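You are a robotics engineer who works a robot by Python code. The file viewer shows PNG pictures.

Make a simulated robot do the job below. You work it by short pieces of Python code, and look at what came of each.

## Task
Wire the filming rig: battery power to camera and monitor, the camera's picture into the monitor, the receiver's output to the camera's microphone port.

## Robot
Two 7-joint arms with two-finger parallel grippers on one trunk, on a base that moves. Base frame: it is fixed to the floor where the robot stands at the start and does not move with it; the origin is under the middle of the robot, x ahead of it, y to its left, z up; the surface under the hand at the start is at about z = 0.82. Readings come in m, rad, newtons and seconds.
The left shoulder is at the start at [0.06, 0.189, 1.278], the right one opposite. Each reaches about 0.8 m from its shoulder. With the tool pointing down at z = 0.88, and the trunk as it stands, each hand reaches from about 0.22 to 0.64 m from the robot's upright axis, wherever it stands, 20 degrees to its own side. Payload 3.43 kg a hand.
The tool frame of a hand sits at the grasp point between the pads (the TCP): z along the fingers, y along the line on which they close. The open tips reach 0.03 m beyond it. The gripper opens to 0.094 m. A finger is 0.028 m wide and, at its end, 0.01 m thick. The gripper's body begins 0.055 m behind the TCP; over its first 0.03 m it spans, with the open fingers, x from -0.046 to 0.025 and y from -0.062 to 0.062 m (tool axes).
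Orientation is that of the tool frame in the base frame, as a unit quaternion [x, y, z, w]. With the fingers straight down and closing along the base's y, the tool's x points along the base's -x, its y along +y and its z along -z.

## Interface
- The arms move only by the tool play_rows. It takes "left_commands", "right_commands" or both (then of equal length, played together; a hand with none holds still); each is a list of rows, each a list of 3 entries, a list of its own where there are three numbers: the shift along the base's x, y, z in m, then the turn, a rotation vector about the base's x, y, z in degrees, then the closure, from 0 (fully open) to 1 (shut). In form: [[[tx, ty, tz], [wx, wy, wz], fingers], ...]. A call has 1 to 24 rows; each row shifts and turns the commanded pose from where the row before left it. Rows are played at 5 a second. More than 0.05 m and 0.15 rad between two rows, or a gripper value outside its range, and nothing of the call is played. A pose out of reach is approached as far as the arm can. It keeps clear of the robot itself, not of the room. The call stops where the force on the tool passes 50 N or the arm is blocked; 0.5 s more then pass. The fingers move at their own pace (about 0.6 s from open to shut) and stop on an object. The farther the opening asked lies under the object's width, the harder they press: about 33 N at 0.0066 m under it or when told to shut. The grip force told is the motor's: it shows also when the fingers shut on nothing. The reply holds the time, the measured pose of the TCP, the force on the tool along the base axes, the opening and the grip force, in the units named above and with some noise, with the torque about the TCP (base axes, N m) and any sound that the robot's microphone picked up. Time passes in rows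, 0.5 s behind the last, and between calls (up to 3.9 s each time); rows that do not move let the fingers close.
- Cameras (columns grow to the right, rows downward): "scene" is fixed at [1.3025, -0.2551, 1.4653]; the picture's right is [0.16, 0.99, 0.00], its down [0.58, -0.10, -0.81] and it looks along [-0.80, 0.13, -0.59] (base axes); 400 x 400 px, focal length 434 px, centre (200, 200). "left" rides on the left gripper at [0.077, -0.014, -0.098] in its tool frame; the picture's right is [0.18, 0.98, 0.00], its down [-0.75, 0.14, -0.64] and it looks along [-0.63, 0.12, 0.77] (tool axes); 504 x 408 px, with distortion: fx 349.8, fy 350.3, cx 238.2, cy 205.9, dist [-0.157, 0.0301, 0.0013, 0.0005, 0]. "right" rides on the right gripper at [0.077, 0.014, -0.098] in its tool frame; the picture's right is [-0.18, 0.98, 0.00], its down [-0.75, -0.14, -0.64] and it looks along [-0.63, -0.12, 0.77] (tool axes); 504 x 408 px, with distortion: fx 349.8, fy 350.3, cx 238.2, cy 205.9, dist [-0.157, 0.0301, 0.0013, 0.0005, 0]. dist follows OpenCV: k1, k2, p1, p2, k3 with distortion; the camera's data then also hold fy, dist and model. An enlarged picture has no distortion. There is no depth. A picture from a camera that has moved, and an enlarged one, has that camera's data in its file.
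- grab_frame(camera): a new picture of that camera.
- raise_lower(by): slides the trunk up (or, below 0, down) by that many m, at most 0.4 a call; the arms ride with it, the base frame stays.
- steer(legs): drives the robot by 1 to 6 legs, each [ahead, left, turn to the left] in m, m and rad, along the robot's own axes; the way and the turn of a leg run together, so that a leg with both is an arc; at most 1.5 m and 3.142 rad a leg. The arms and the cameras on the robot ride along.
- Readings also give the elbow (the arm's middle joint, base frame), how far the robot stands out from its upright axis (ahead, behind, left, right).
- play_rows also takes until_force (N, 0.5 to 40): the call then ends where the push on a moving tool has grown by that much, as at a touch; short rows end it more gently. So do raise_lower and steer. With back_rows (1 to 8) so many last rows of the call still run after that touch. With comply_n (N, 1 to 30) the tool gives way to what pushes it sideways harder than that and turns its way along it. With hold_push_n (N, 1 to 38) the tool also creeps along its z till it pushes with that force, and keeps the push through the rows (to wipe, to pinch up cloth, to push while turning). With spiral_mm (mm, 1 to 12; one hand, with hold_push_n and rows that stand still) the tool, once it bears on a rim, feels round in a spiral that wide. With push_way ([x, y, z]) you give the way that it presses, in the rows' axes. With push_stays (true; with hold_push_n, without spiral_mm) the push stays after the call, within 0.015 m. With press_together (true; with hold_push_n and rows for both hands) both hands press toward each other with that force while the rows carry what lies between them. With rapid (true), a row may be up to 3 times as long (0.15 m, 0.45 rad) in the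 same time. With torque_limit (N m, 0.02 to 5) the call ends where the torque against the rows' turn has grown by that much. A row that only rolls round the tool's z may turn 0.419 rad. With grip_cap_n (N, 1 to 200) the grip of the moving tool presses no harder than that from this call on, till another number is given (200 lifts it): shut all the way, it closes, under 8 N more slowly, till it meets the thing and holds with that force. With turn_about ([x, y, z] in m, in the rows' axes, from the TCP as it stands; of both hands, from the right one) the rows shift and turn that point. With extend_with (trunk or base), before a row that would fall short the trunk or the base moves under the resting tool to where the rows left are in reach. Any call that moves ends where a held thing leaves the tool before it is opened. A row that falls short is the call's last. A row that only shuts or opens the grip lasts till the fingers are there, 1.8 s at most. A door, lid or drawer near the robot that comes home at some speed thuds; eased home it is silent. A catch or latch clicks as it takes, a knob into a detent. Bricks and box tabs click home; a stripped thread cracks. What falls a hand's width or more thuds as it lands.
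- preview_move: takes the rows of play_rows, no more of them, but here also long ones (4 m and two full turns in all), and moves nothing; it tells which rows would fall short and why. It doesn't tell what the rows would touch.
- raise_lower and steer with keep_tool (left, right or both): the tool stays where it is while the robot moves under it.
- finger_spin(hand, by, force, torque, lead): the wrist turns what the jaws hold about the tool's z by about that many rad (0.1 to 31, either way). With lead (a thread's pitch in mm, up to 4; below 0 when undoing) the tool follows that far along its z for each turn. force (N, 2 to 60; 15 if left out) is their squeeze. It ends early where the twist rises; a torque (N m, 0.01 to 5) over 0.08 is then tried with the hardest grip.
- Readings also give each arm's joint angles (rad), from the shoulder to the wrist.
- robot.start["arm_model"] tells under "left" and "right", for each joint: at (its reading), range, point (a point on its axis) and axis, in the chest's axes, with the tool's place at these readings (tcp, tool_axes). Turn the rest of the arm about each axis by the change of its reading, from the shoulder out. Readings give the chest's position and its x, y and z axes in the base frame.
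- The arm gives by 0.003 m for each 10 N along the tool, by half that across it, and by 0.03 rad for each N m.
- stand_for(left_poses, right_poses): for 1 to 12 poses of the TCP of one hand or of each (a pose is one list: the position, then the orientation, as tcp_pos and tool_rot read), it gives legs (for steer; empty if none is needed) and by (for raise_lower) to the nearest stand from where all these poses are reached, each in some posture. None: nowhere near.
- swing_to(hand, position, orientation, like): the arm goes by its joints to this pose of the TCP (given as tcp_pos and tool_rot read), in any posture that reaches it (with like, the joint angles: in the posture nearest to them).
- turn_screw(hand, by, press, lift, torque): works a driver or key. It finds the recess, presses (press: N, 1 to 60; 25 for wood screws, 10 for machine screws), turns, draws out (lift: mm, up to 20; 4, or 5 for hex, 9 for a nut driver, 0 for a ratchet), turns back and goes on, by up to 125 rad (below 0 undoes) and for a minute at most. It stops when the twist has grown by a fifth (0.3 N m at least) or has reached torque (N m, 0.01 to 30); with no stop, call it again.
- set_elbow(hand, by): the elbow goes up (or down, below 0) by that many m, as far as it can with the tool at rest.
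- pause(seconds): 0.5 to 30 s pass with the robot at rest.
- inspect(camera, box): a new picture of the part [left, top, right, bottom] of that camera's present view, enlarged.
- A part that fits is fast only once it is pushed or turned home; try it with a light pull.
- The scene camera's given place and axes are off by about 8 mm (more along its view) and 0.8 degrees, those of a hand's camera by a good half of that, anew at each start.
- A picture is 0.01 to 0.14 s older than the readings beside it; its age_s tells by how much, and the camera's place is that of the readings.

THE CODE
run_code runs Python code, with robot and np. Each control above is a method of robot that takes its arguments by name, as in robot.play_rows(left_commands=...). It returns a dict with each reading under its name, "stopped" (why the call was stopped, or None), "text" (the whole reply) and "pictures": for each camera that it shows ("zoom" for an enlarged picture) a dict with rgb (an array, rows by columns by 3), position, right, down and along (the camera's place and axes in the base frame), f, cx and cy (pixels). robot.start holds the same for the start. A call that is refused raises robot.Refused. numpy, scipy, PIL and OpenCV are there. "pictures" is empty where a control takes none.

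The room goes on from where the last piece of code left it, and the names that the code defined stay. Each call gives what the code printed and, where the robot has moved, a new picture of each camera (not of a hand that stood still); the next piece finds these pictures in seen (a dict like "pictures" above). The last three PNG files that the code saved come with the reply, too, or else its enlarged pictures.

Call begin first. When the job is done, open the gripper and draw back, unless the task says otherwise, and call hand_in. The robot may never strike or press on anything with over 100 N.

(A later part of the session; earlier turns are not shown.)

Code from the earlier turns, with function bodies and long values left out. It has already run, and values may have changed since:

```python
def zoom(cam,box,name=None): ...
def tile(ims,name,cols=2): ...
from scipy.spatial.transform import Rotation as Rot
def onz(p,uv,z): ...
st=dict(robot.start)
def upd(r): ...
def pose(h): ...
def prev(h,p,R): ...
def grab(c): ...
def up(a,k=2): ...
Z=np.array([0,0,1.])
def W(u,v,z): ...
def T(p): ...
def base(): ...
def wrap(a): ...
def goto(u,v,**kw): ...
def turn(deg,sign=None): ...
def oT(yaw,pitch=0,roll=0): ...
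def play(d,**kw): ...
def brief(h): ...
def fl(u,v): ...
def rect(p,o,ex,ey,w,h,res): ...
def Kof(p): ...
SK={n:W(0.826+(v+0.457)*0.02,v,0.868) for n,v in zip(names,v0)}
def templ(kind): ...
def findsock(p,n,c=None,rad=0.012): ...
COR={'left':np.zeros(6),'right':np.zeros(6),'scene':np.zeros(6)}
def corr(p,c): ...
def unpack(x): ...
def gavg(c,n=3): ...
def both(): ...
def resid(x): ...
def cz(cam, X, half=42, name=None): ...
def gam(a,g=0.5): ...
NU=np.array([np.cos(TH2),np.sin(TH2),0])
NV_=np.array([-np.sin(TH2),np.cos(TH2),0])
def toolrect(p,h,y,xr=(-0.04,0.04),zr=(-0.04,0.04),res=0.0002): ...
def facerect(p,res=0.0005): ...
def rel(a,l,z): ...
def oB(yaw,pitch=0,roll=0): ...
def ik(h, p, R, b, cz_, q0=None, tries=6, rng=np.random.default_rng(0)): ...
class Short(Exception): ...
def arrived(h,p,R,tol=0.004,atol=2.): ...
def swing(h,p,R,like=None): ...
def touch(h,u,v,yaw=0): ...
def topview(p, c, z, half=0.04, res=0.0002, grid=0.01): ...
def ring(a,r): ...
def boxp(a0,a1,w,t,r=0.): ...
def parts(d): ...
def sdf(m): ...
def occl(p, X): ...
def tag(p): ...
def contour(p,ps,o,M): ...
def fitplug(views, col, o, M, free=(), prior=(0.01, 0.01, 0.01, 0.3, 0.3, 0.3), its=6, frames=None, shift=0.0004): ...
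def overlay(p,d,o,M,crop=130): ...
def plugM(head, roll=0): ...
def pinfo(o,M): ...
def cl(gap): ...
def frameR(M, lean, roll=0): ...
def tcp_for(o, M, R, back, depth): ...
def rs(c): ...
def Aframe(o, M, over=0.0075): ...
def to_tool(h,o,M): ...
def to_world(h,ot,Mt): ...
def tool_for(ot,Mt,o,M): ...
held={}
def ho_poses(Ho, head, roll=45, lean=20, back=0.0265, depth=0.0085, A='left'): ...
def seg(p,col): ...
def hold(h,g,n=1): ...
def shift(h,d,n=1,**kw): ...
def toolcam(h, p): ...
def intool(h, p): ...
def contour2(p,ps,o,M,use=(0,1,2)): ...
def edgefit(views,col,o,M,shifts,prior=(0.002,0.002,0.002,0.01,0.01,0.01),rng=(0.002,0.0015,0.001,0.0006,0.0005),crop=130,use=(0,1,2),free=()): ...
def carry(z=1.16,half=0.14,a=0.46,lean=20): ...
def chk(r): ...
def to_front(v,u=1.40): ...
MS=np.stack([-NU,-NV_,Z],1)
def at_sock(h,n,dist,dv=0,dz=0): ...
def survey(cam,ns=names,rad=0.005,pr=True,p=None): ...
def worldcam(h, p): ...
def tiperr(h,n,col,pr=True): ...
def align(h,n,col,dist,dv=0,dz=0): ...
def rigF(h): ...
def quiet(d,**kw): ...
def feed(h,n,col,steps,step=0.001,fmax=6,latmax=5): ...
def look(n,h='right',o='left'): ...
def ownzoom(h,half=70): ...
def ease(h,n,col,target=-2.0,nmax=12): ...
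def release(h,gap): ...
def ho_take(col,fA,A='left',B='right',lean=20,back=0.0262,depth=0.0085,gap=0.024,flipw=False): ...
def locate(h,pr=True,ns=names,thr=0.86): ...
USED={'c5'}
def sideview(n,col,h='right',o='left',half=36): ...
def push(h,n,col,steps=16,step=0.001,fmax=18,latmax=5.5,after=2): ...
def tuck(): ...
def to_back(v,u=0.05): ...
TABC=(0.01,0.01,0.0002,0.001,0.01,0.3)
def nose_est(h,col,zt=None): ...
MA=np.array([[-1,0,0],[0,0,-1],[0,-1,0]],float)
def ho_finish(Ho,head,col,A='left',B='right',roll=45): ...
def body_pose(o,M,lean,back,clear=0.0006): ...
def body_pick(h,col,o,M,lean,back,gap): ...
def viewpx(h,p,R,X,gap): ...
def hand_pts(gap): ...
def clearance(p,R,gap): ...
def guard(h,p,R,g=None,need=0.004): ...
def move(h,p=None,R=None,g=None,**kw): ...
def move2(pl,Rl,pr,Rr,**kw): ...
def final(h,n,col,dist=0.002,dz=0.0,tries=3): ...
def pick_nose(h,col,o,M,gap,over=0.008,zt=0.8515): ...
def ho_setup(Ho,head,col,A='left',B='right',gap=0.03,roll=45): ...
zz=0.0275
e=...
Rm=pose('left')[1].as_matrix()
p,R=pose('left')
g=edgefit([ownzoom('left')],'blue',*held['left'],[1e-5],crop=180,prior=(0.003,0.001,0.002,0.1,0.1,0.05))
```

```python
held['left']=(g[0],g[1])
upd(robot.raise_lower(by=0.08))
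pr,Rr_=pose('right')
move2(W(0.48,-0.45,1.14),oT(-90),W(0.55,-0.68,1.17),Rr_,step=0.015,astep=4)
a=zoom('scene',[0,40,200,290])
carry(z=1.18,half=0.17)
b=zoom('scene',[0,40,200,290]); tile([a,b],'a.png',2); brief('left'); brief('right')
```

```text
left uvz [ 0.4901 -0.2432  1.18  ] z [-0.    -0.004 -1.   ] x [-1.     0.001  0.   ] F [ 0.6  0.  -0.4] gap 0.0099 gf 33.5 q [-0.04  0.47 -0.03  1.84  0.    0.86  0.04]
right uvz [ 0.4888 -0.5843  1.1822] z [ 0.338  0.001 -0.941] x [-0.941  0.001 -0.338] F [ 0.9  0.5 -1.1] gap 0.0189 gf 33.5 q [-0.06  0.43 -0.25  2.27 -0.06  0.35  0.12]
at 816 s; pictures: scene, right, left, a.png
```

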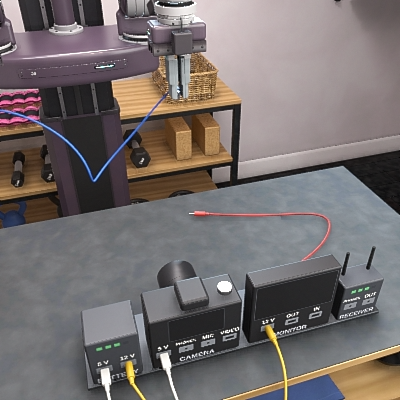

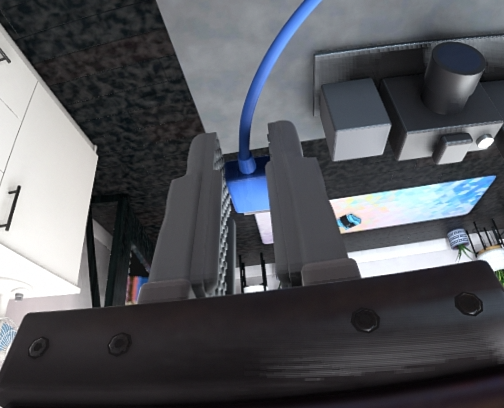

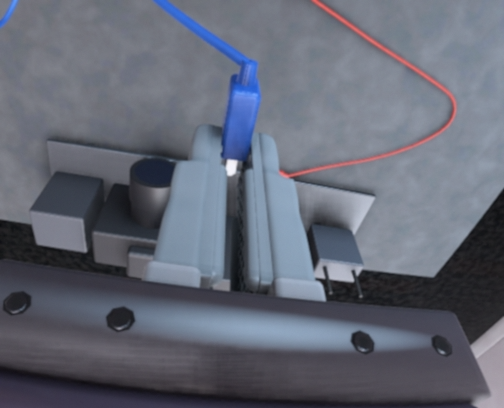

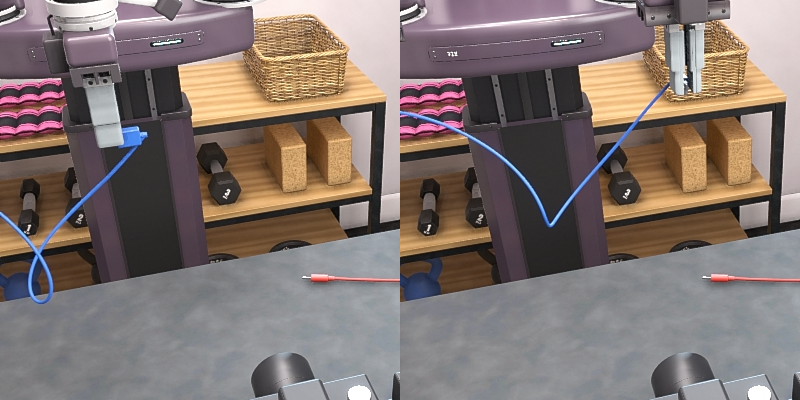

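```python
to_front(-0.24)
upd(robot.raise_lower(by=float(1.17-st['chest position'][2])))
p,R=at_sock('right','min',0.06,0,0.06)
move2(W(0.96,-0.33,1.0),oT(150,20),p,R,step=0.02,astep=5)
p,R=at_sock('right','min',0.035); move('right',p,R,step=0.012)
for hd,pt in[(125,35),(135,35),(142,35)]:
    print(hd,pt,viewpx('left',W(0.915,-0.245,0.935),oT(hd,pt),SK['min'],0.01),clearance(W(0.915,-0.245,0.935),oT(hd,pt),0.01))
```

```text
base uv [0.0117 0.877 ] hd 1.6 stopped None
base uv [1.5196 0.8945] hd 1.5 stopped None
base uv [1.5197 0.8937] hd 177.7 stopped None
base uv [ 1.4903 -0.2504] hd 176.8 stopped None
base uv [ 1.4915 -0.2476] hd 179.1 stopped None
base uv [ 1.3996 -0.2412] hd 179.3 stopped None
125 35 (array([200., 170.]), True) 0.05206597364400797
135 35 (array([167., 163.]), True) 0.053818189245506874
142 35 (array([144., 157.]), False) 0.05268520606145367
at 854 s; pictures: scene, right, left
```

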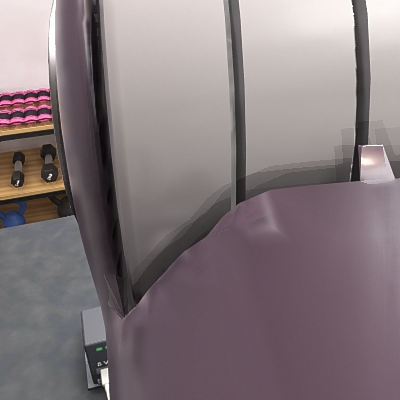

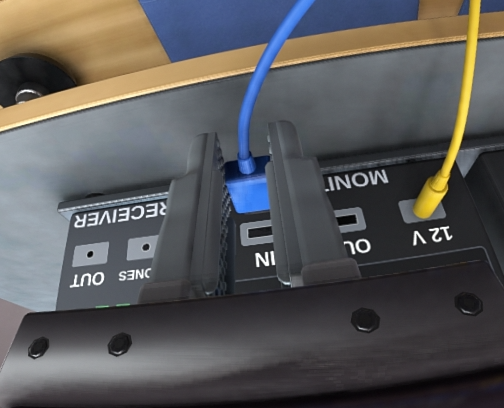

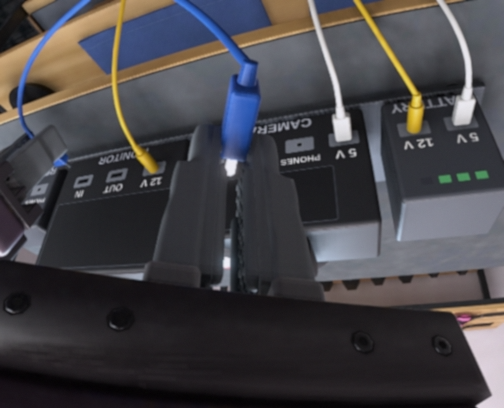

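```python
move('left',W(0.915,-0.26,0.945),oT(140,33),step=0.015,astep=4)
align('right','min','blue',0.012); align('right','min','blue',0.007); tiperr('right','min','blue')
sideview('min','blue',half=40);
```

```text
right seen ['rout'] offset mm [-0.4 -0.2  0.4] res px [0. 0.]
tip from socket (out,side,up) mm [26.1 -1.4 -0. ] turn needed deg [ 0.   0.  -0.2]
right seen ['rout'] offset mm [-0.5 -0.6  0.1] res px [0. 0.]
tip from socket (out,side,up) mm [11.7  1.9  0.4] turn needed deg [ 0.1 -0.   0.2]
right seen ['rph', 'rout'] offset mm [-0.  -0.   0.3] res px [ 0.  0. -0. -0.]
tip from socket (out,side,up) mm [ 7.8 -1.  -0.2] turn needed deg [-0.1 -0.   0.2]
side socket score 0.85
edge pts [32] d mm [-0.7 -0.1  0.8] rot deg [ 0. -0. -0.] shifts [[0.0, 0.0, 0.0]]
side view: tip (out,side,up) mm [ 8.5 -0.9  0.6]
at 858 s; pictures: scene, right, left, a.png
```

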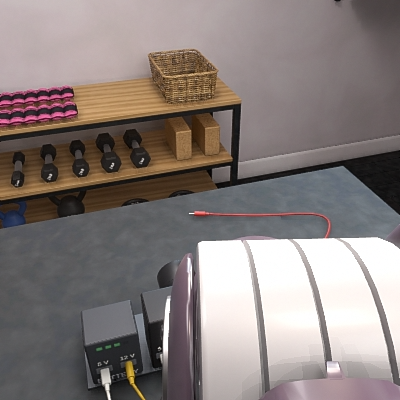

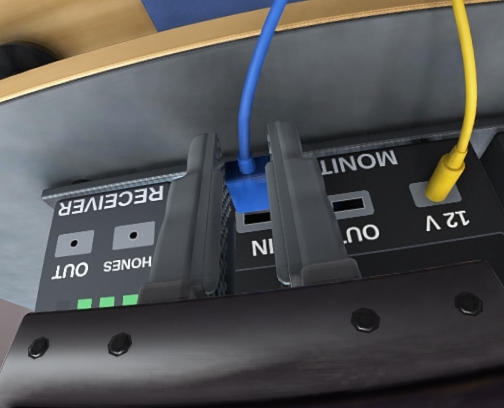

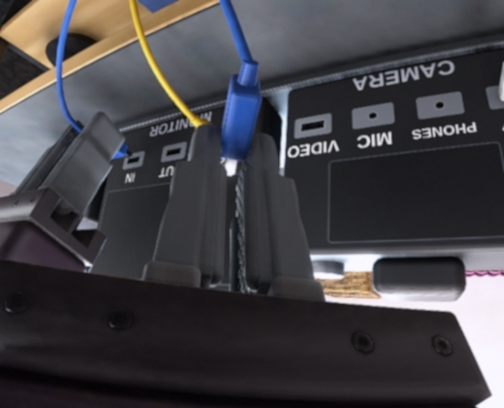

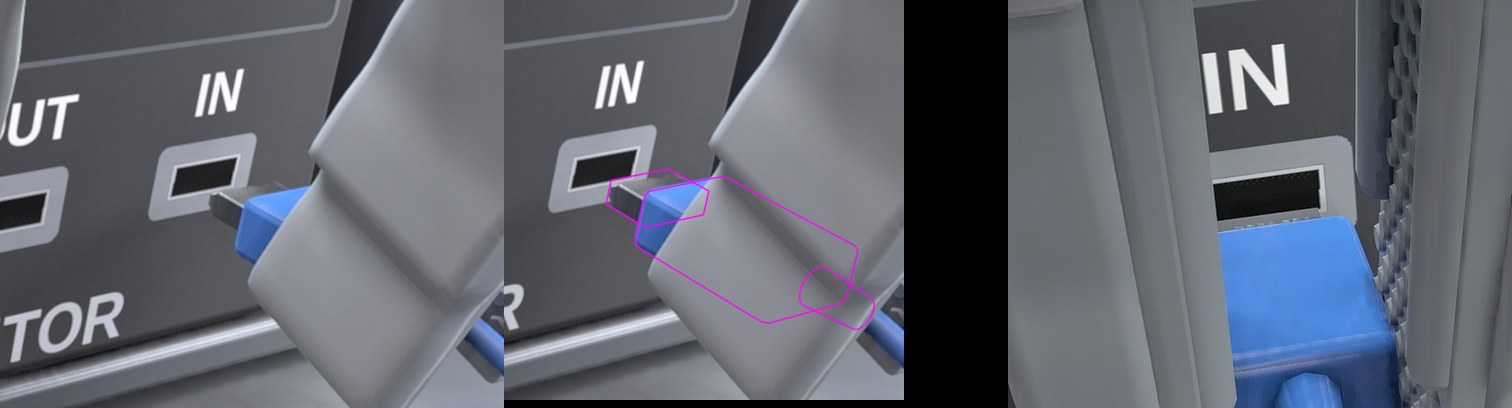

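```python
final('right','min','blue',0.002,-0.0003)
sideview('min','blue',half=40);
```

```text
tip [ 7.8 -1.  -0.2]
tip [ 2.  -0.3  0.3]
tip [ 1.5 -0.3 -0.4]
side socket score 0.52
edge pts [31] d mm [-0.5 -0.  -0.5] rot deg [ 0.  0. -0.] shifts [[0.0, 0.0, -0.0]]
side view: tip (out,side,up) mm [ 2.  -0.3 -0.9]
at 859 s; pictures: scene, right, a.png
```

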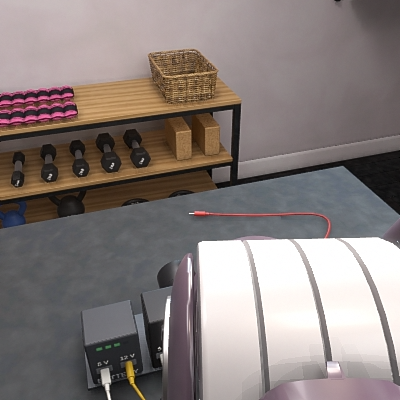

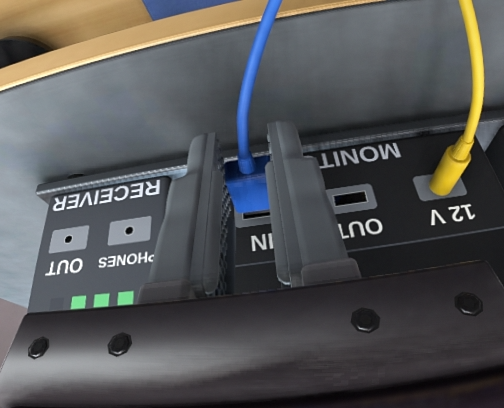

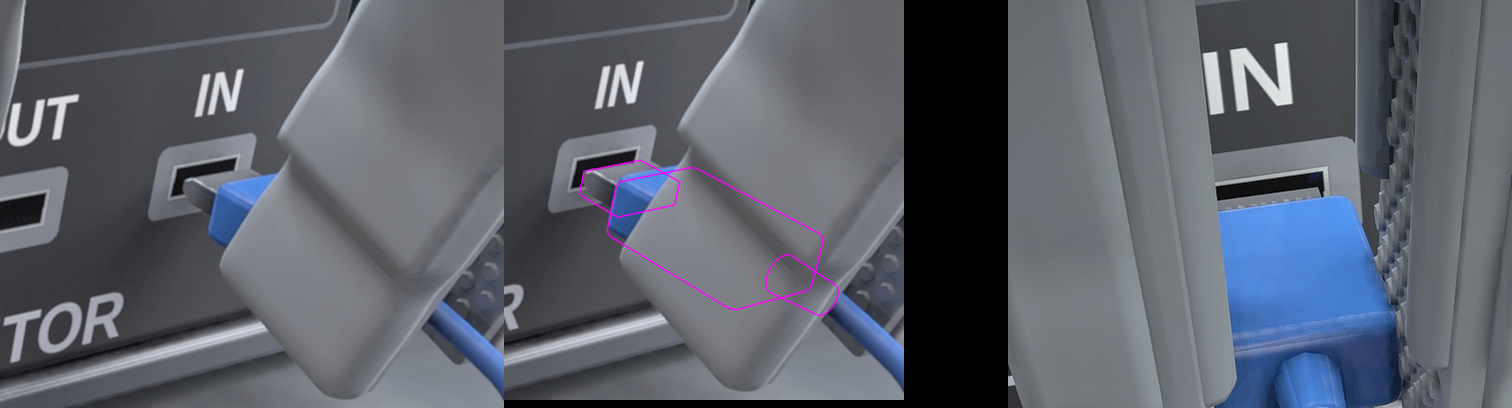

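```python
shift('right',Z*0.0003+NV_*0.0002)
push('right','min','blue',steps=24,fmax=22); zl=look('min')
```

```text
0 tip mm [ 0.1  0.4 -0.5] F [ 0.2 -0.3 -0.5]
1 tip mm [-0.4 -0.1 -0.2] F [ 0.1 -0.1 -0.6]
2 tip mm [-0.8 -0.1 -0.6] F [ 0.8 -0.3 -1.8]
3 tip mm [-2.1  0.4 -1.1] F [ 1.5 -0.4 -0.8]
4 tip mm [-2.6  0.5 -1. ] F [ 2.2 -0.7  0.1]
5 tip mm [-3.7  0.8 -1.2] F [ 3.8 -0.5 -0. ]
6 tip mm [-3.9  0.7 -1.2] F [4.9 0.5 0.3]
7 tip mm [-3.6  0.2 -0.7] F [ 5.5 -1.1  0.5]
8 tip mm [-4.   0.2 -0.7] F [6.9 0.  1. ]
9 tip mm [-4.6  0.2 -0.7] F [ 8.5 -0.   0.9]
10 tip mm [-4.9  0.2 -0.7] F [ 9.8 -0.6  1.4]
11 tip mm [-5.5  0.4 -0.9] F [10.7 -1.2  1.4]
12 tip mm [-5.9  0.4 -0.8] F [11.6 -1.4  1.7]
TXT ['heard: snap']
13 tip mm [-8.9  0.4 -0.8] F [ 9.1 -0.4  1.7]
14 tip mm [-10.2   0.7  -1.1] F [ 9.2 -0.9  1.1]
15 tip mm [-9.9  0.5 -0.9] F [10.9 -1.1  1.8]
at 874 s; pictures: scene, right, a.png
```

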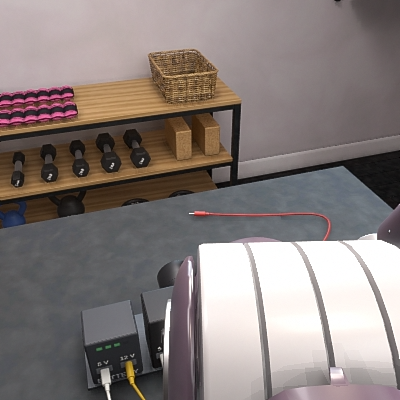

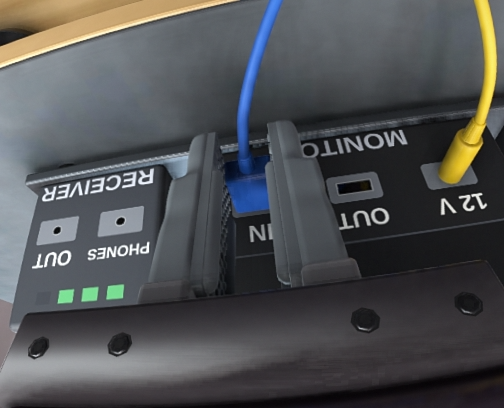

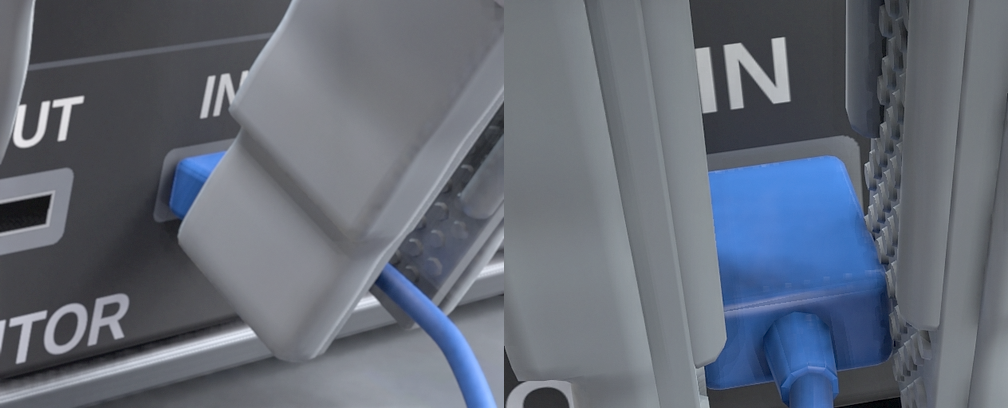

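```python
ease('right','min','blue',target=-1.0); USED.add('min')
release('right',0.03)
p,R=pose('right'); move('right',p+NU*0.04+Z*0.03,R,step=0.015)
move2(W(0.95,-0.32,1.04),oT(180,10),W(0.97,-0.04,1.02),oT(180,15),step=0.02,astep=5)
swing('right',W(0.98,-0.04,1.03),oT(180,15),[0,0.3,0.6,1.6,0,0.3,0])
z=cz('right',SK['min']+NU*0.01,60,'b.png')
f,HM=ho_setup(W(0.915,-0.245,1.01),184,'blue',gap=0.036)
```

```text
ease tip [-10.2   0.7  -1.1] F [ 5.5 -0.9  0.7]
ease tip [-10.3   0.7  -1.1] F [-1.1 -1.  -1.4]
right uvz [ 0.8666 -0.1022  0.8855] z [-0.341  0.008 -0.94 ] x [ 0.94  -0.018 -0.341] F [-0.  -0.2 -0.3] gap 0.0297 gf 0.1 q [-0.14  0.85  0.2   1.7  -0.99  0.06  1.13]
right uvz [ 0.9808 -0.0388  1.0297] z [-0.26   0.004 -0.966] x [ 0.966 -0.005 -0.26 ] F [ 0.6  0.1 -0.2] gap 0.0297 gf 0.0 q [ 0.02  0.58 -0.48  2.5   0.02  0.28 -0.04]
left 0.0 [-0.05  0.42  0.52  1.51  1.08  0.88 -0.69]
right 0.0 [-0.12  0.07  0.93  1.58  1.5   0.71 -1.11]
edge pts [155, 160] d mm [ 1.2  0.7 -0.1] rot deg [ 0.3 -0.9  2.1] shifts [[-0.0, 0.0, -0.0], [1.7, -0.7, 1.2]]
[0.0053 0.0005 0.0272]
at 891 s; pictures: scene, right, left, b.png, a.png
```

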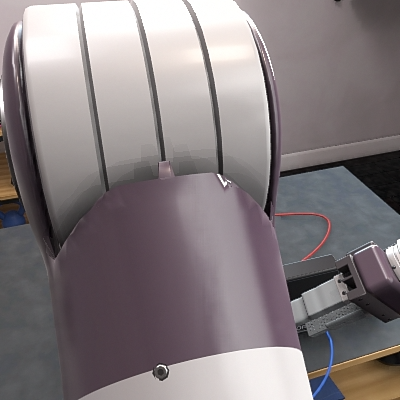

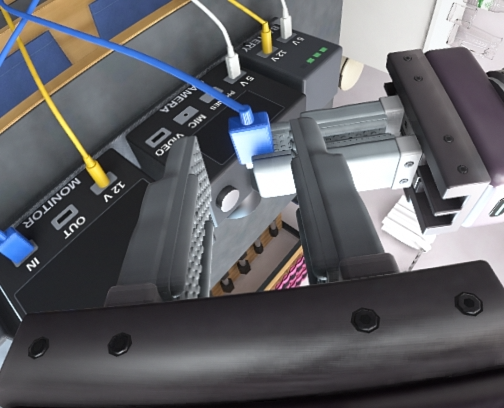

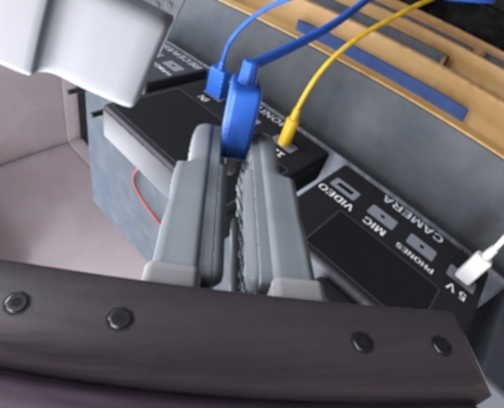

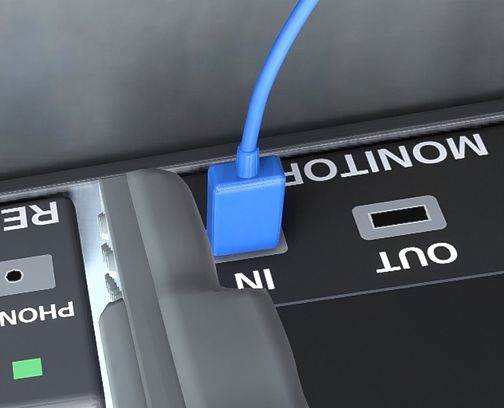

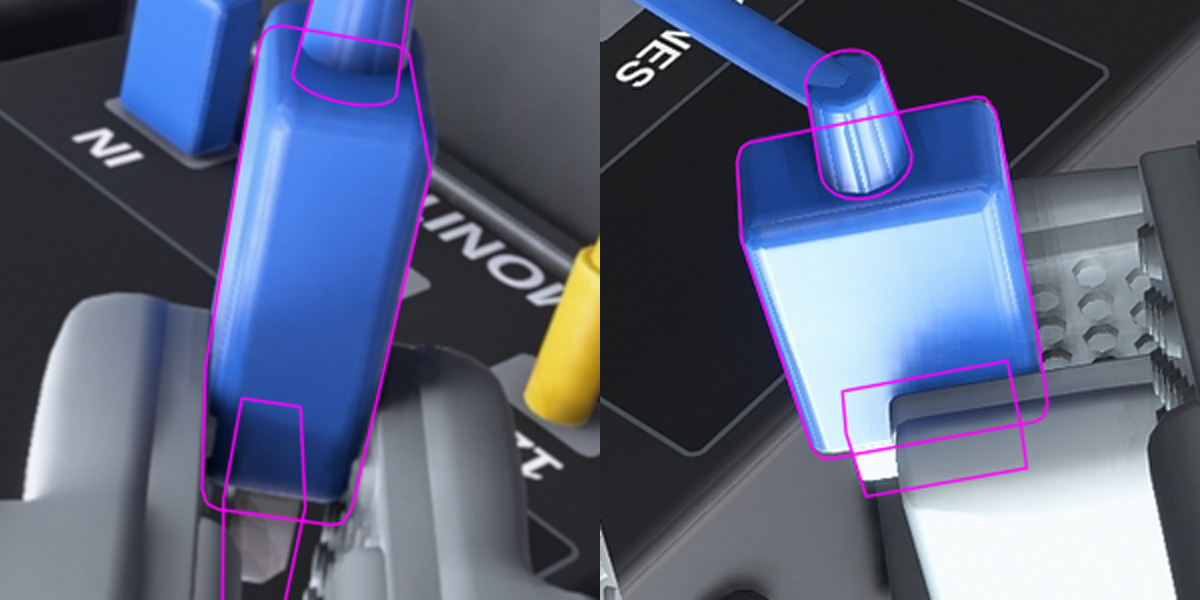

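```python
o,M=to_world('left',*held['left'])
vs=[ownzoom('left'),intool('left',tag(cz('right',o-M[:,0]*0.015,60)))]
f=edgefit(vs,'blue',np.array([0.0072,0.0003,0.0275]),MA,[1e-5,0.0015],crop=150,prior=(0.0015,0.0015,0.0015,0.02,0.03,0.03),rng=(0.001,0.001,0.0006,0.0005)); print(f[0],f[1])
tile([up(a) for a in f[3]],'b.png',2)
g=ho_take('blue',f,back=0.0262,depth=0.0085,gap=0.032)
```

```text
edge pts [187, 172] d mm [ 0.6 -0.3 -0. ] rot deg [-1.  -0.1  0.3] shifts [[-0.0, 0.0, -0.0], [0.4, -0.8, 0.5]]
[0.0066 0.0003 0.0278] [[-1.      0.0056  0.0018]
 [-0.0017  0.0178 -0.9998]
 [-0.0057 -0.9998 -0.0178]]
edge pts [133] d mm [-1.7 -0.8 -0.9] rot deg [0. 0. 0.] shifts [[0.0, -0.0, 0.0]]
edge pts [148] d mm [-0.8 -1.4 -1. ] rot deg [0.  0.1 0.1] shifts [[0.0, -0.0, 0.0]]
edge pts [155] d mm [-1.2 -0.3 -1.6] rot deg [0. 0. 0.] shifts [[0.0, -0.0, 0.0]]
in B [-0.0246 -0.0004  0.0311] goal [-0.0246  0.      0.0305]
right uvz [ 0.9482 -0.228   1.0225] z [-0.32  -0.701 -0.637] x [ 0.943 -0.173 -0.282] F [-1.  -1.2  0.5] gap 0.0188 gf 32.7 q [-0.11  0.85 -0.4   2.41  1.85  0.77 -1.58]
left uvz [ 0.9095 -0.2632  1.0313] z [-0.084  0.683 -0.726] x [ 0.996  0.075 -0.045] F [-0.5  0.2 -1.1] gap 0.0099 gf 33.4 q [-0.04  0.8  -0.18  1.95  1.17  0.82 -0.83]
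edge pts [101] d mm [ 2.6 -1.2 -2.6] rot deg [ 0.1  0.4 -0.1] shifts [[-0.0, -0.0, 0.0]]
[-0.0261 -0.0012  0.0338]
at 898 s; pictures: scene, right, left, b.png, a.png
```

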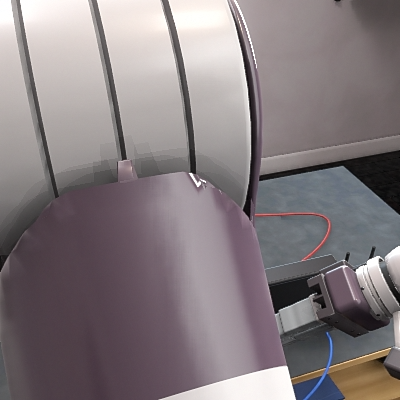

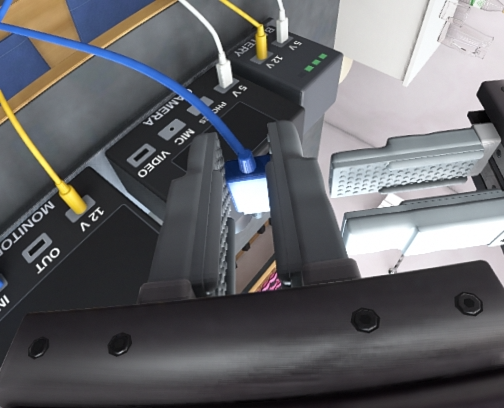

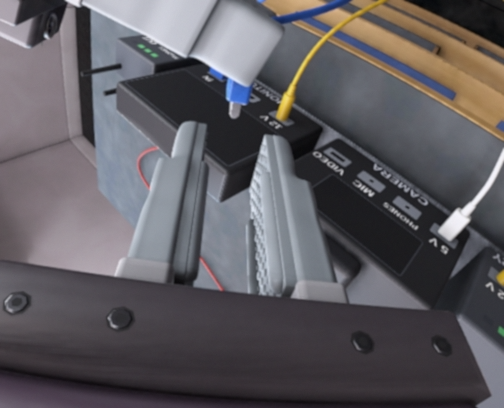

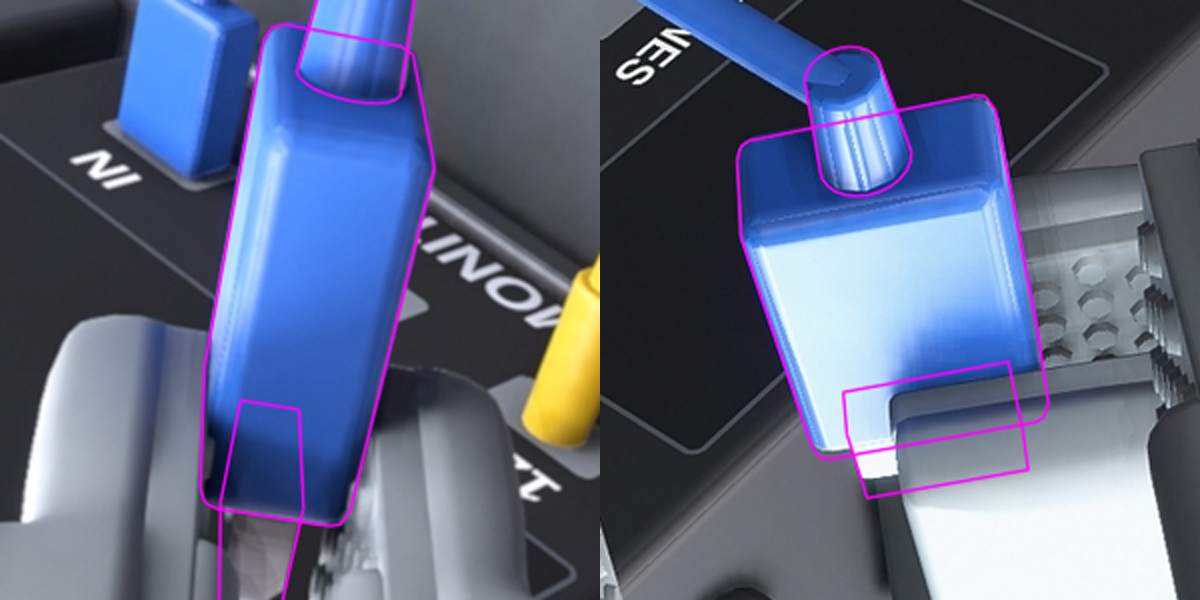

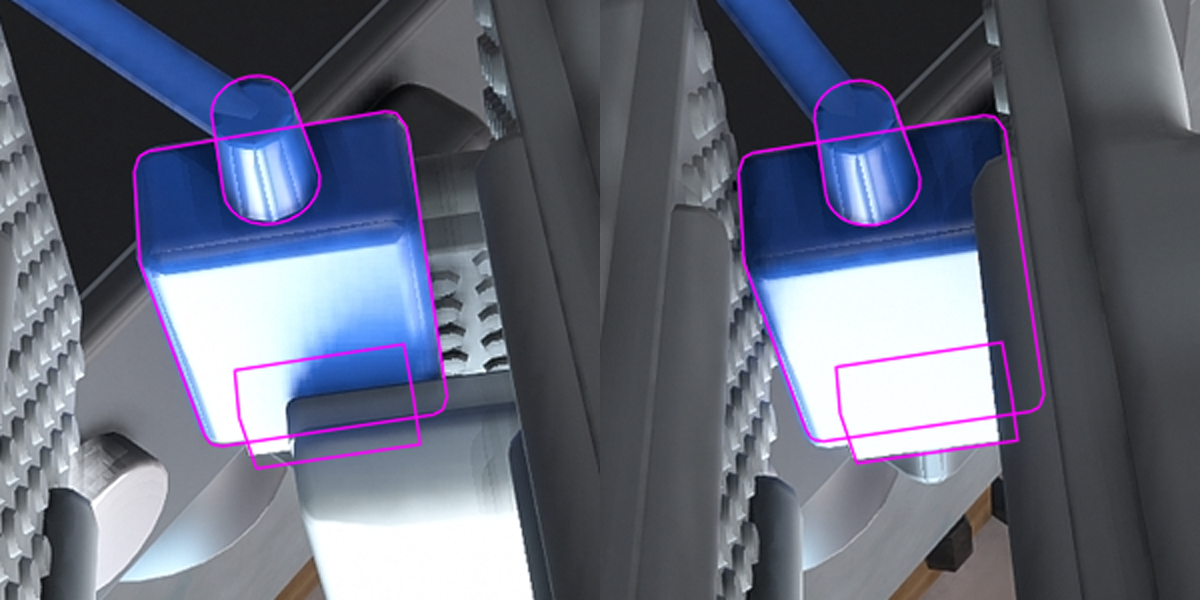

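```python
held['right']=(np.array([-0.0244,-0.0012,0.0318]),held['right'][1])
move('left',W(0.95,-0.38,1.05),oT(165,15),g=0,step=0.02,astep=5)
p,R=tool_for(*held['right'],W(0.92,-0.14,0.99),MS); move('right',p,R,step=0.02,astep=5)
chk(goto(1.40,-0.37))
p,R=at_sock('right','cvid',0.05,0,0.06); move('right',p,R,step=0.02,astep=5)
p,R=at_sock('right','cvid',0.032); move('right',p,R,step=0.012,until_force=4)
pl,Rl=W(0.925,-0.40,0.945),oT(116,30); print(clearance(pl,Rl,0.094),viewpx('left',pl,Rl,SK['cvid'],0.094))
move('left',pl,Rl,step=0.015,astep=5)
align('right','cvid','blue',0.012); align('right','cvid','blue',0.007); tiperr('right','cvid','blue')
sideview('cvid','blue',half=40);
```

```text
base uv [ 1.4    -0.3733] hd 179.4 stopped None
0.034072048883652326 (array([241., 186.]), False)
right seen ['cph', 'mout'] offset mm [0.3 0.2 1.9] res px [ 0.  -0.1 -0.   0.2]
tip from socket (out,side,up) mm [22.4 -0.6 -0.1] turn needed deg [ 0.3 -0.3 -0. ]
right seen ['cph', 'mout'] offset mm [ 0.1 -0.4  1.3] res px [ 0. -0. -0.  0.]
tip from socket (out,side,up) mm [12.1  0.4 -0.4] turn needed deg [-0.3 -0.1  0.1]
right seen ['cph', 'mout'] offset mm [ 0.4 -1.3  0.1] res px [ 0.1  0.2 -0.  -0.3]
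tip from socket (out,side,up) mm [ 6.9 -1.2  0.8] turn needed deg [-0.3 -0.2 -0. ]
side socket score 0.83
edge pts [46] d mm [ 0. -0.  0.] rot deg [ 0. -0. -0.] shifts [[-0.0, 0.0, 0.0]]
side view: tip (out,side,up) mm [ 6.9 -1.2  0.8]
at 916 s; pictures: scene, right, left, a.png
```

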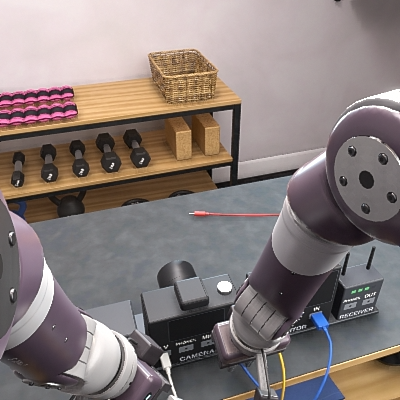

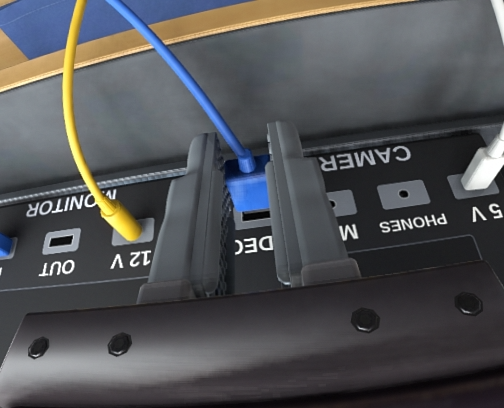

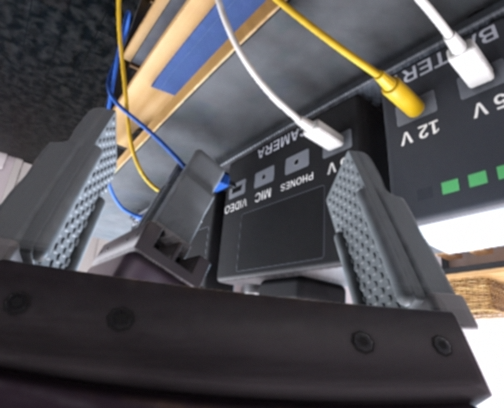

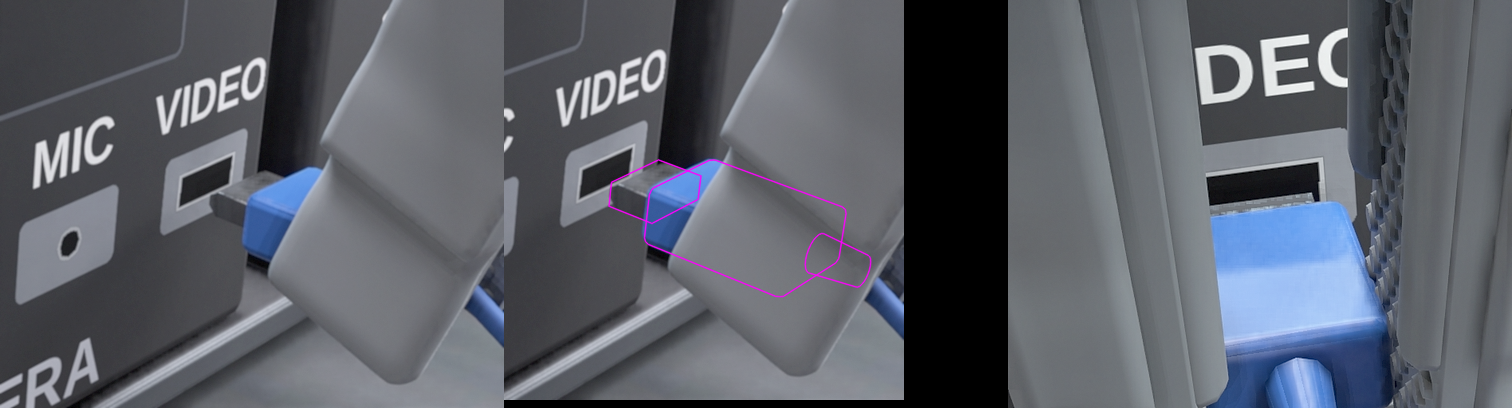

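```python
final('right','cvid','blue',0.002,0.0)
push('right','cvid','blue',steps=24,fmax=22); zl=look('cvid')
```

```text
tip [ 6.9 -1.2  0.8]
tip [1.6 0.3 0.3]
0 tip mm [ 1.  -0.4  0.8] F [-0.1  0.2 -0.2]
1 tip mm [ 0.1  0.4 -0.2] F [ 0.3 -0.3 -0.1]
2 tip mm [-0.5  0.4 -0.2] F [ 1.9 -0.1  0.3]
3 tip mm [-0.9  0.3 -0.2] F [2.5 0.2 0. ]
4 tip mm [-1.8  0.4 -0.2] F [ 3.4 -0.7  0.2]
5 tip mm [-1.8  0.4 -0.2] F [ 3.8 -0.2 -0.2]
6 tip mm [-2.3  0.5 -0.2] F [ 5.6 -1.5  0.1]
7 tip mm [-3.4  0.5 -0.2] F [ 7.2 -0.1 -0.3]
8 tip mm [-3.4  0.5 -0.2] F [ 7.7 -0.3  0.1]
9 tip mm [-3.8  0.5 -0.2] F [ 9.1 -0.5  0.4]
10 tip mm [-4.3  0.6 -0.2] F [10.8 -0.4  0.8]
11 tip mm [-4.5  0.6 -0.2] F [11.3 -1.1  0.9]
TXT ['heard: snap']
12 tip mm [-7.7  0.5 -0.3] F [ 9.2 -0.4  1. ]
13 tip mm [-8.1  0.5 -0.3] F [ 8.9 -0.3  0.5]
14 tip mm [-8.8  0.5 -0.3] F [10.  -2.1  0.5]
at 930 s; pictures: scene, right, a.png
```

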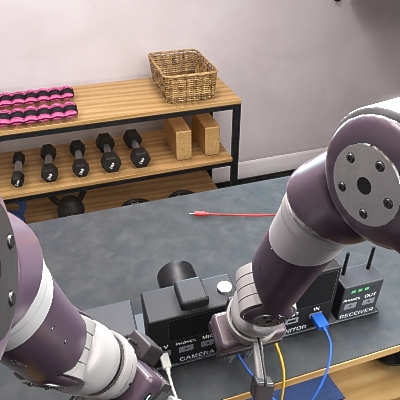

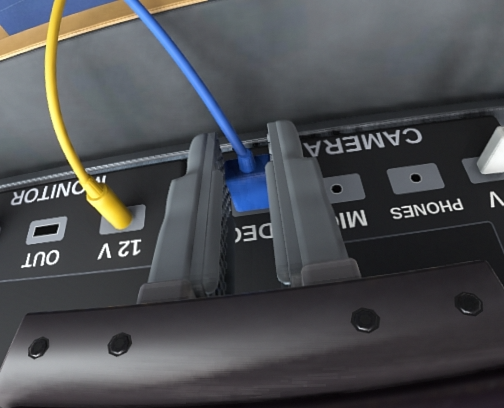

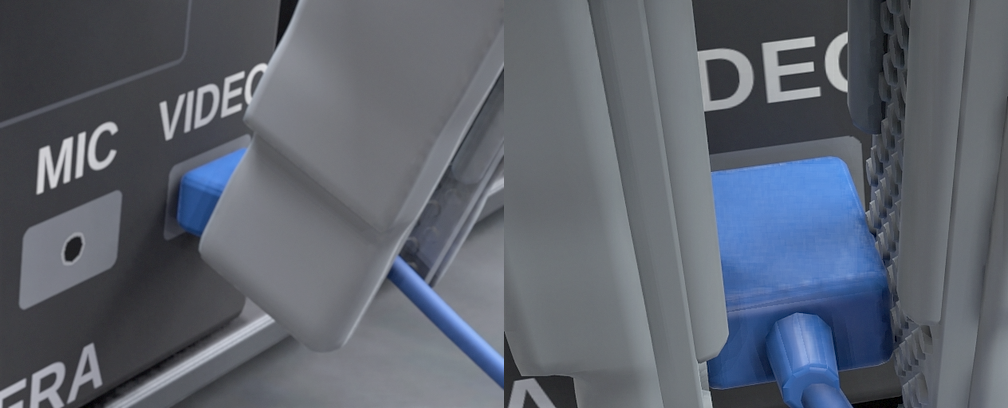

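```python
feed('right','cvid','blue',1,fmax=18)
ease('right','cvid','blue',target=-1.5); USED.add('cvid')
release('right',0.03)
p,R=pose('right'); move('right',p+NU*0.04+Z*0.03,R,step=0.015)
tuck()
b=T([*base()[:2],0])
chk(goto(1.5,b[1])); chk(goto(1.5,0.9))
survey('scene'); a=zoom('scene',[80,290,230,400]); b=zoom('scene',[200,270,350,400]); tile([a,b],'a.png',2)
chk(turn(0,1)); chk(goto(0.0,0.9)); chk(goto(0.0,-0.10)); chk(turn(0))
```

```text
0 tip mm [-8.8  0.6 -0.2] F [11.8 -0.8  1.5] tq [0.01, -0.18, 0.06] rot [-0.4  0.2 -0.1]
ease tip [-8.8  0.6 -0.2] F [ 6.7 -0.8  0.2]
ease tip [-8.8  0.6 -0.2] F [ 0.6 -1.4 -0.2]
ease tip [-8.8  0.6 -0.2] F [-2.  -0.8 -0. ]
right uvz [ 0.865  -0.2595  0.888 ] z [-0.339  0.011 -0.941] x [ 0.941 -0.011 -0.339] F [0.7 0.6 0.1] gap 0.0296 gf 0.0 q [-0.21  1.08 -0.21  1.9  -1.2   0.08  1.39]
right uvz [ 1.0216 -0.1792  1.1594] z [-0.004  0.004 -1.   ] x [ 1.    -0.009 -0.004] F [ 0.3  0.1 -0.4] gap 0.0296 gf 0.0 q [-0.01  0.54 -0.48  2.43 -0.    0.65  0.01]
left uvz [ 1.018  -0.5595  1.1626] z [-0.004  0.002 -1.   ] x [ 1.    -0.011 -0.004] F [-0.7 -0.3  0.1] gap 0.0937 gf 0.0 q [ 0.02  0.18  0.2   2.08  0.    0.67 -0.02]
base uv [ 1.5027 -0.3696] hd 179.3 stopped None
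base uv [1.4989 0.8724] hd 179.4 stopped None
scene {'cph': [0.0, 0.1], 'cmic': [-0.2, 0.1], 'mout': [-0.2, 0.4], 'rph': [-0.0, 0.1], 'rout': [-0.3, 0.1]}
base uv [1.494 0.877] hd 0.5 stopped None
base uv [-0.0286  0.8786] hd 1.1 stopped None
base uv [ 0.0009 -0.1018] hd 1.9 stopped None
base uv [ 0.0003 -0.1069] hd -0.1 stopped None
at 974 s; pictures: scene, right, left, a.png
```

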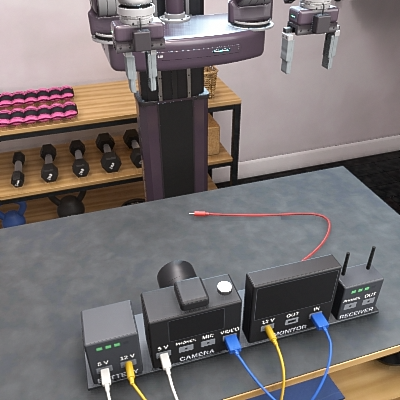

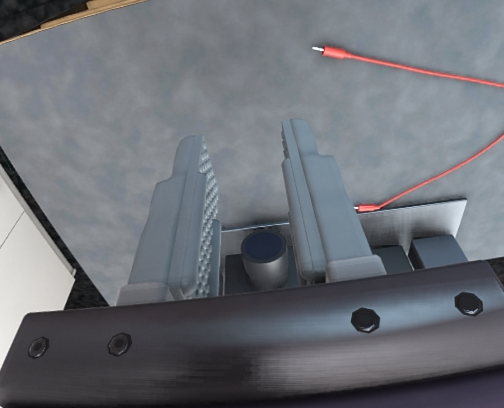

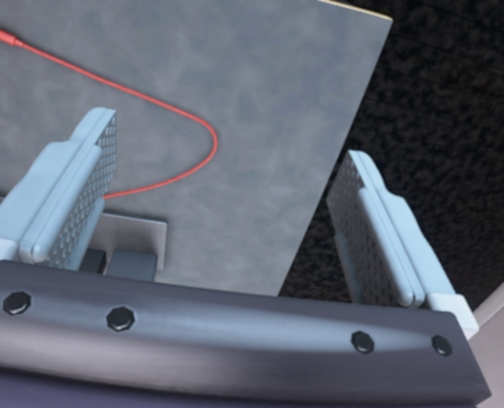

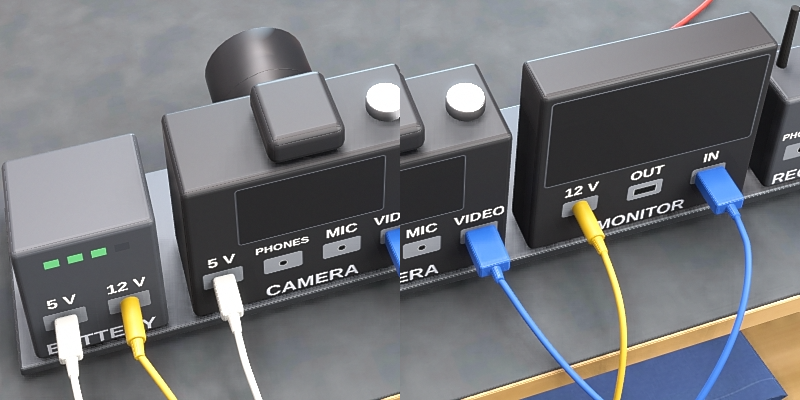

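```python
chk(goto(0.05,-0.10))
upd(robot.raise_lower(by=float(1.19-st['chest position'][2])))
Sc=corr(grab('scene'),COR['scene']); r1=onz(Sc,(201,213.7),0.8255); print(T(r1))
move2(W(0.46,-0.10,0.99),oT(-95,-5),W(0.42,-0.42,1.05),oT(0,5))
vs=[tag(cz('left',r1,60)),tag(cz('scene',r1,34))]
rn=fitplug(vs,'red',r1+plugM(-105)[:,0]*0.013,plugM(-105),shift=0.001,prior=TABC); pinfo(*rn[:2])
tile(rn[3],'a.png',2)
```

```text
base uv [ 0.052  -0.0971] hd -0.1 stopped None
[ 0.4427 -0.1853  0.8255]
fit: pts [79, 64] rms mm 0.21 shifts mm [[0.4, -0.0, 0.9], [-0.5, -0.0, 0.5]] {}
front [ 0.4374 -0.2012  0.8256] head -110.1 pitch 0.1 roll 0.0
at 982 s; pictures: scene, right, left, a.png
```

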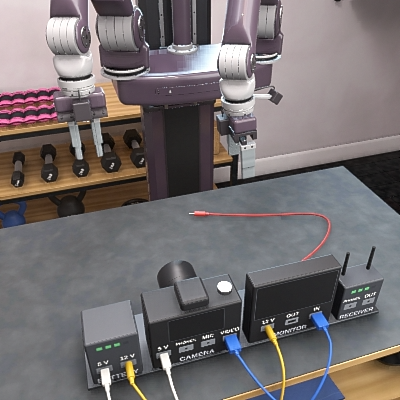

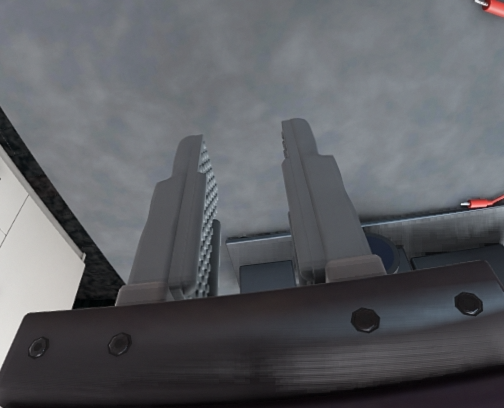

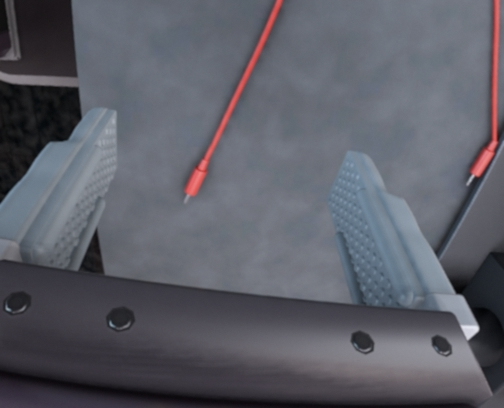

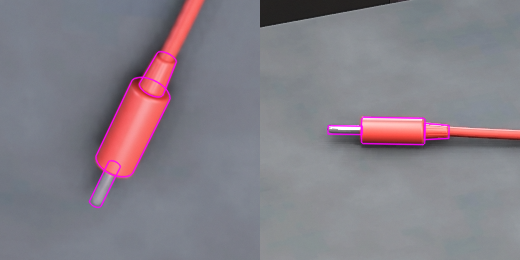

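```python
p,R=Aframe(*rn[:2]); move('left',p+Z*0.09,R,g=cl(0.026))
pick_nose('left','red',rn[0],rn[1],0.026,over=0.008,zt=0.8512)
```

```text
fit: pts [146] rms mm 0.14 shifts mm [[0.1, 0.1, 2.5]] {}
front [ 0.4376 -0.201   0.8257] head -109.7 pitch -0.1 roll 90.1
left uvz [ 0.4376 -0.2074  0.8512] z [ 0.008 -0.002 -1.   ] x [0.334 0.943 0.001] F [ 0.2  0.3 -0.8] gap 0.0256 gf 0.1 q [-0.74  0.99  0.3   1.42 -0.01  0.42 -1.16]
edge pts [214] d mm [-0.   1.1 -0.8] rot deg [ 0.  -0.2 -0. ] shifts [[0.0, 0.0, -0.0]]
off [ 0.     -0.0016  0.    ]
left uvz [ 0.4364 -0.2056  0.8514] z [ 0.    -0.004 -1.   ] x [ 0.336  0.942 -0.004] F [-0.6 -0.3 -0.5] gap 0.0095 gf 33.1 q [-0.74  0.98  0.31  1.43  0.    0.42 -1.18]
edge pts [159] d mm [ 0.2  0.8 -0.2] rot deg [0.  0.1 0. ] shifts [[-0.0, 0.0, -0.0]]
[0.0058 0.0002 0.0249]
at 988 s; pictures: scene, left, a.png
```

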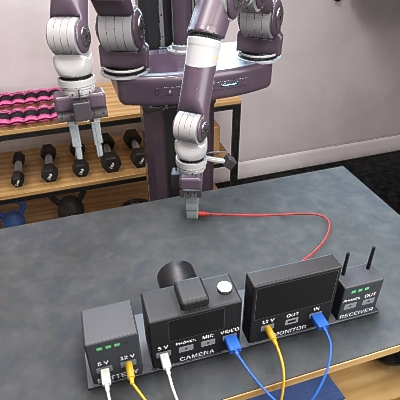

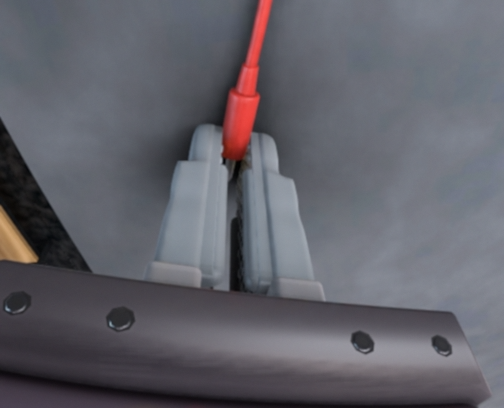

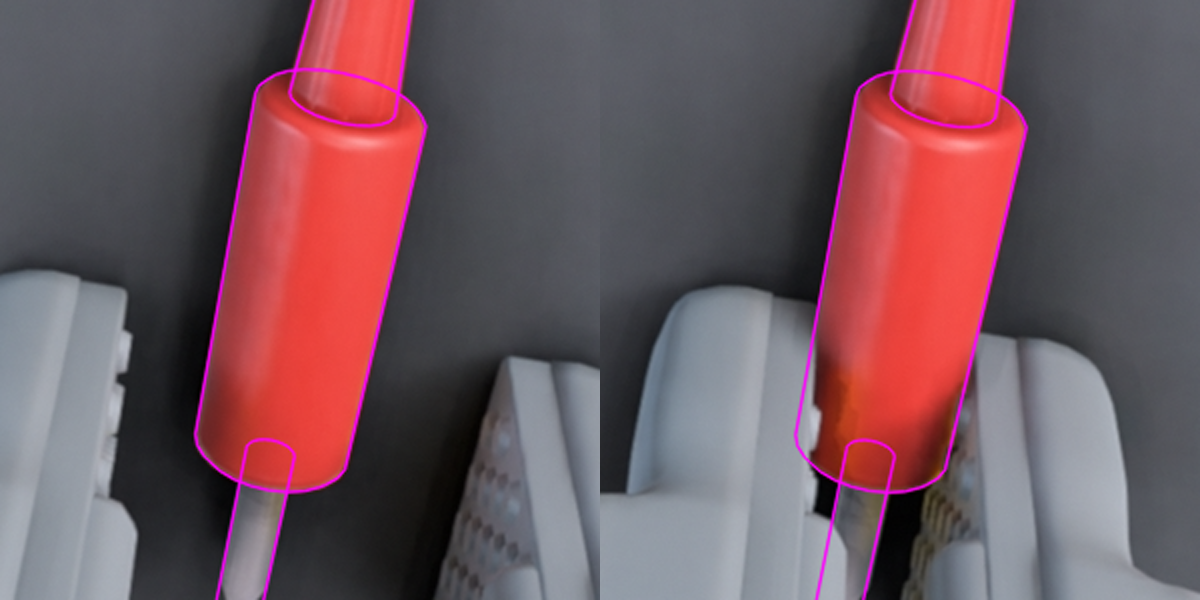

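```python
p,R=pose('left'); move('left',p+Z*0.05,R,step=0.01)
move('left',W(0.48,-0.10,1.04),oT(-85,10),step=0.015,astep=4)
upd(robot.raise_lower(by=0.1))
move('left',W(0.50,0.10,1.24),oT(-20,30),step=0.015,astep=4)
a=zoom('scene',[190,60,400,300])
move('right',W(0.46,-0.20,1.05),oT(15,0),g=0)
r=move('left',W(0.47,0.24,1.28),oT(0,35),step=0.01,astep=3,until_force=3); brief('left')
b=zoom('scene',[190,60,400,300]); tile([a,b],'a.png',2)
```

```text
left uvz [0.4725 0.2419 1.2786] z [ 0.572 -0.004 -0.82 ] x [-0.82   0.003 -0.572] F [-0.9 -0.7  0.1] gap 0.0095 gf 32.9 q [ 0.56 -0.08  0.29  2.07  0.79  0.44 -1.21]
at 1009 s; pictures: scene, right, left, a.png
```

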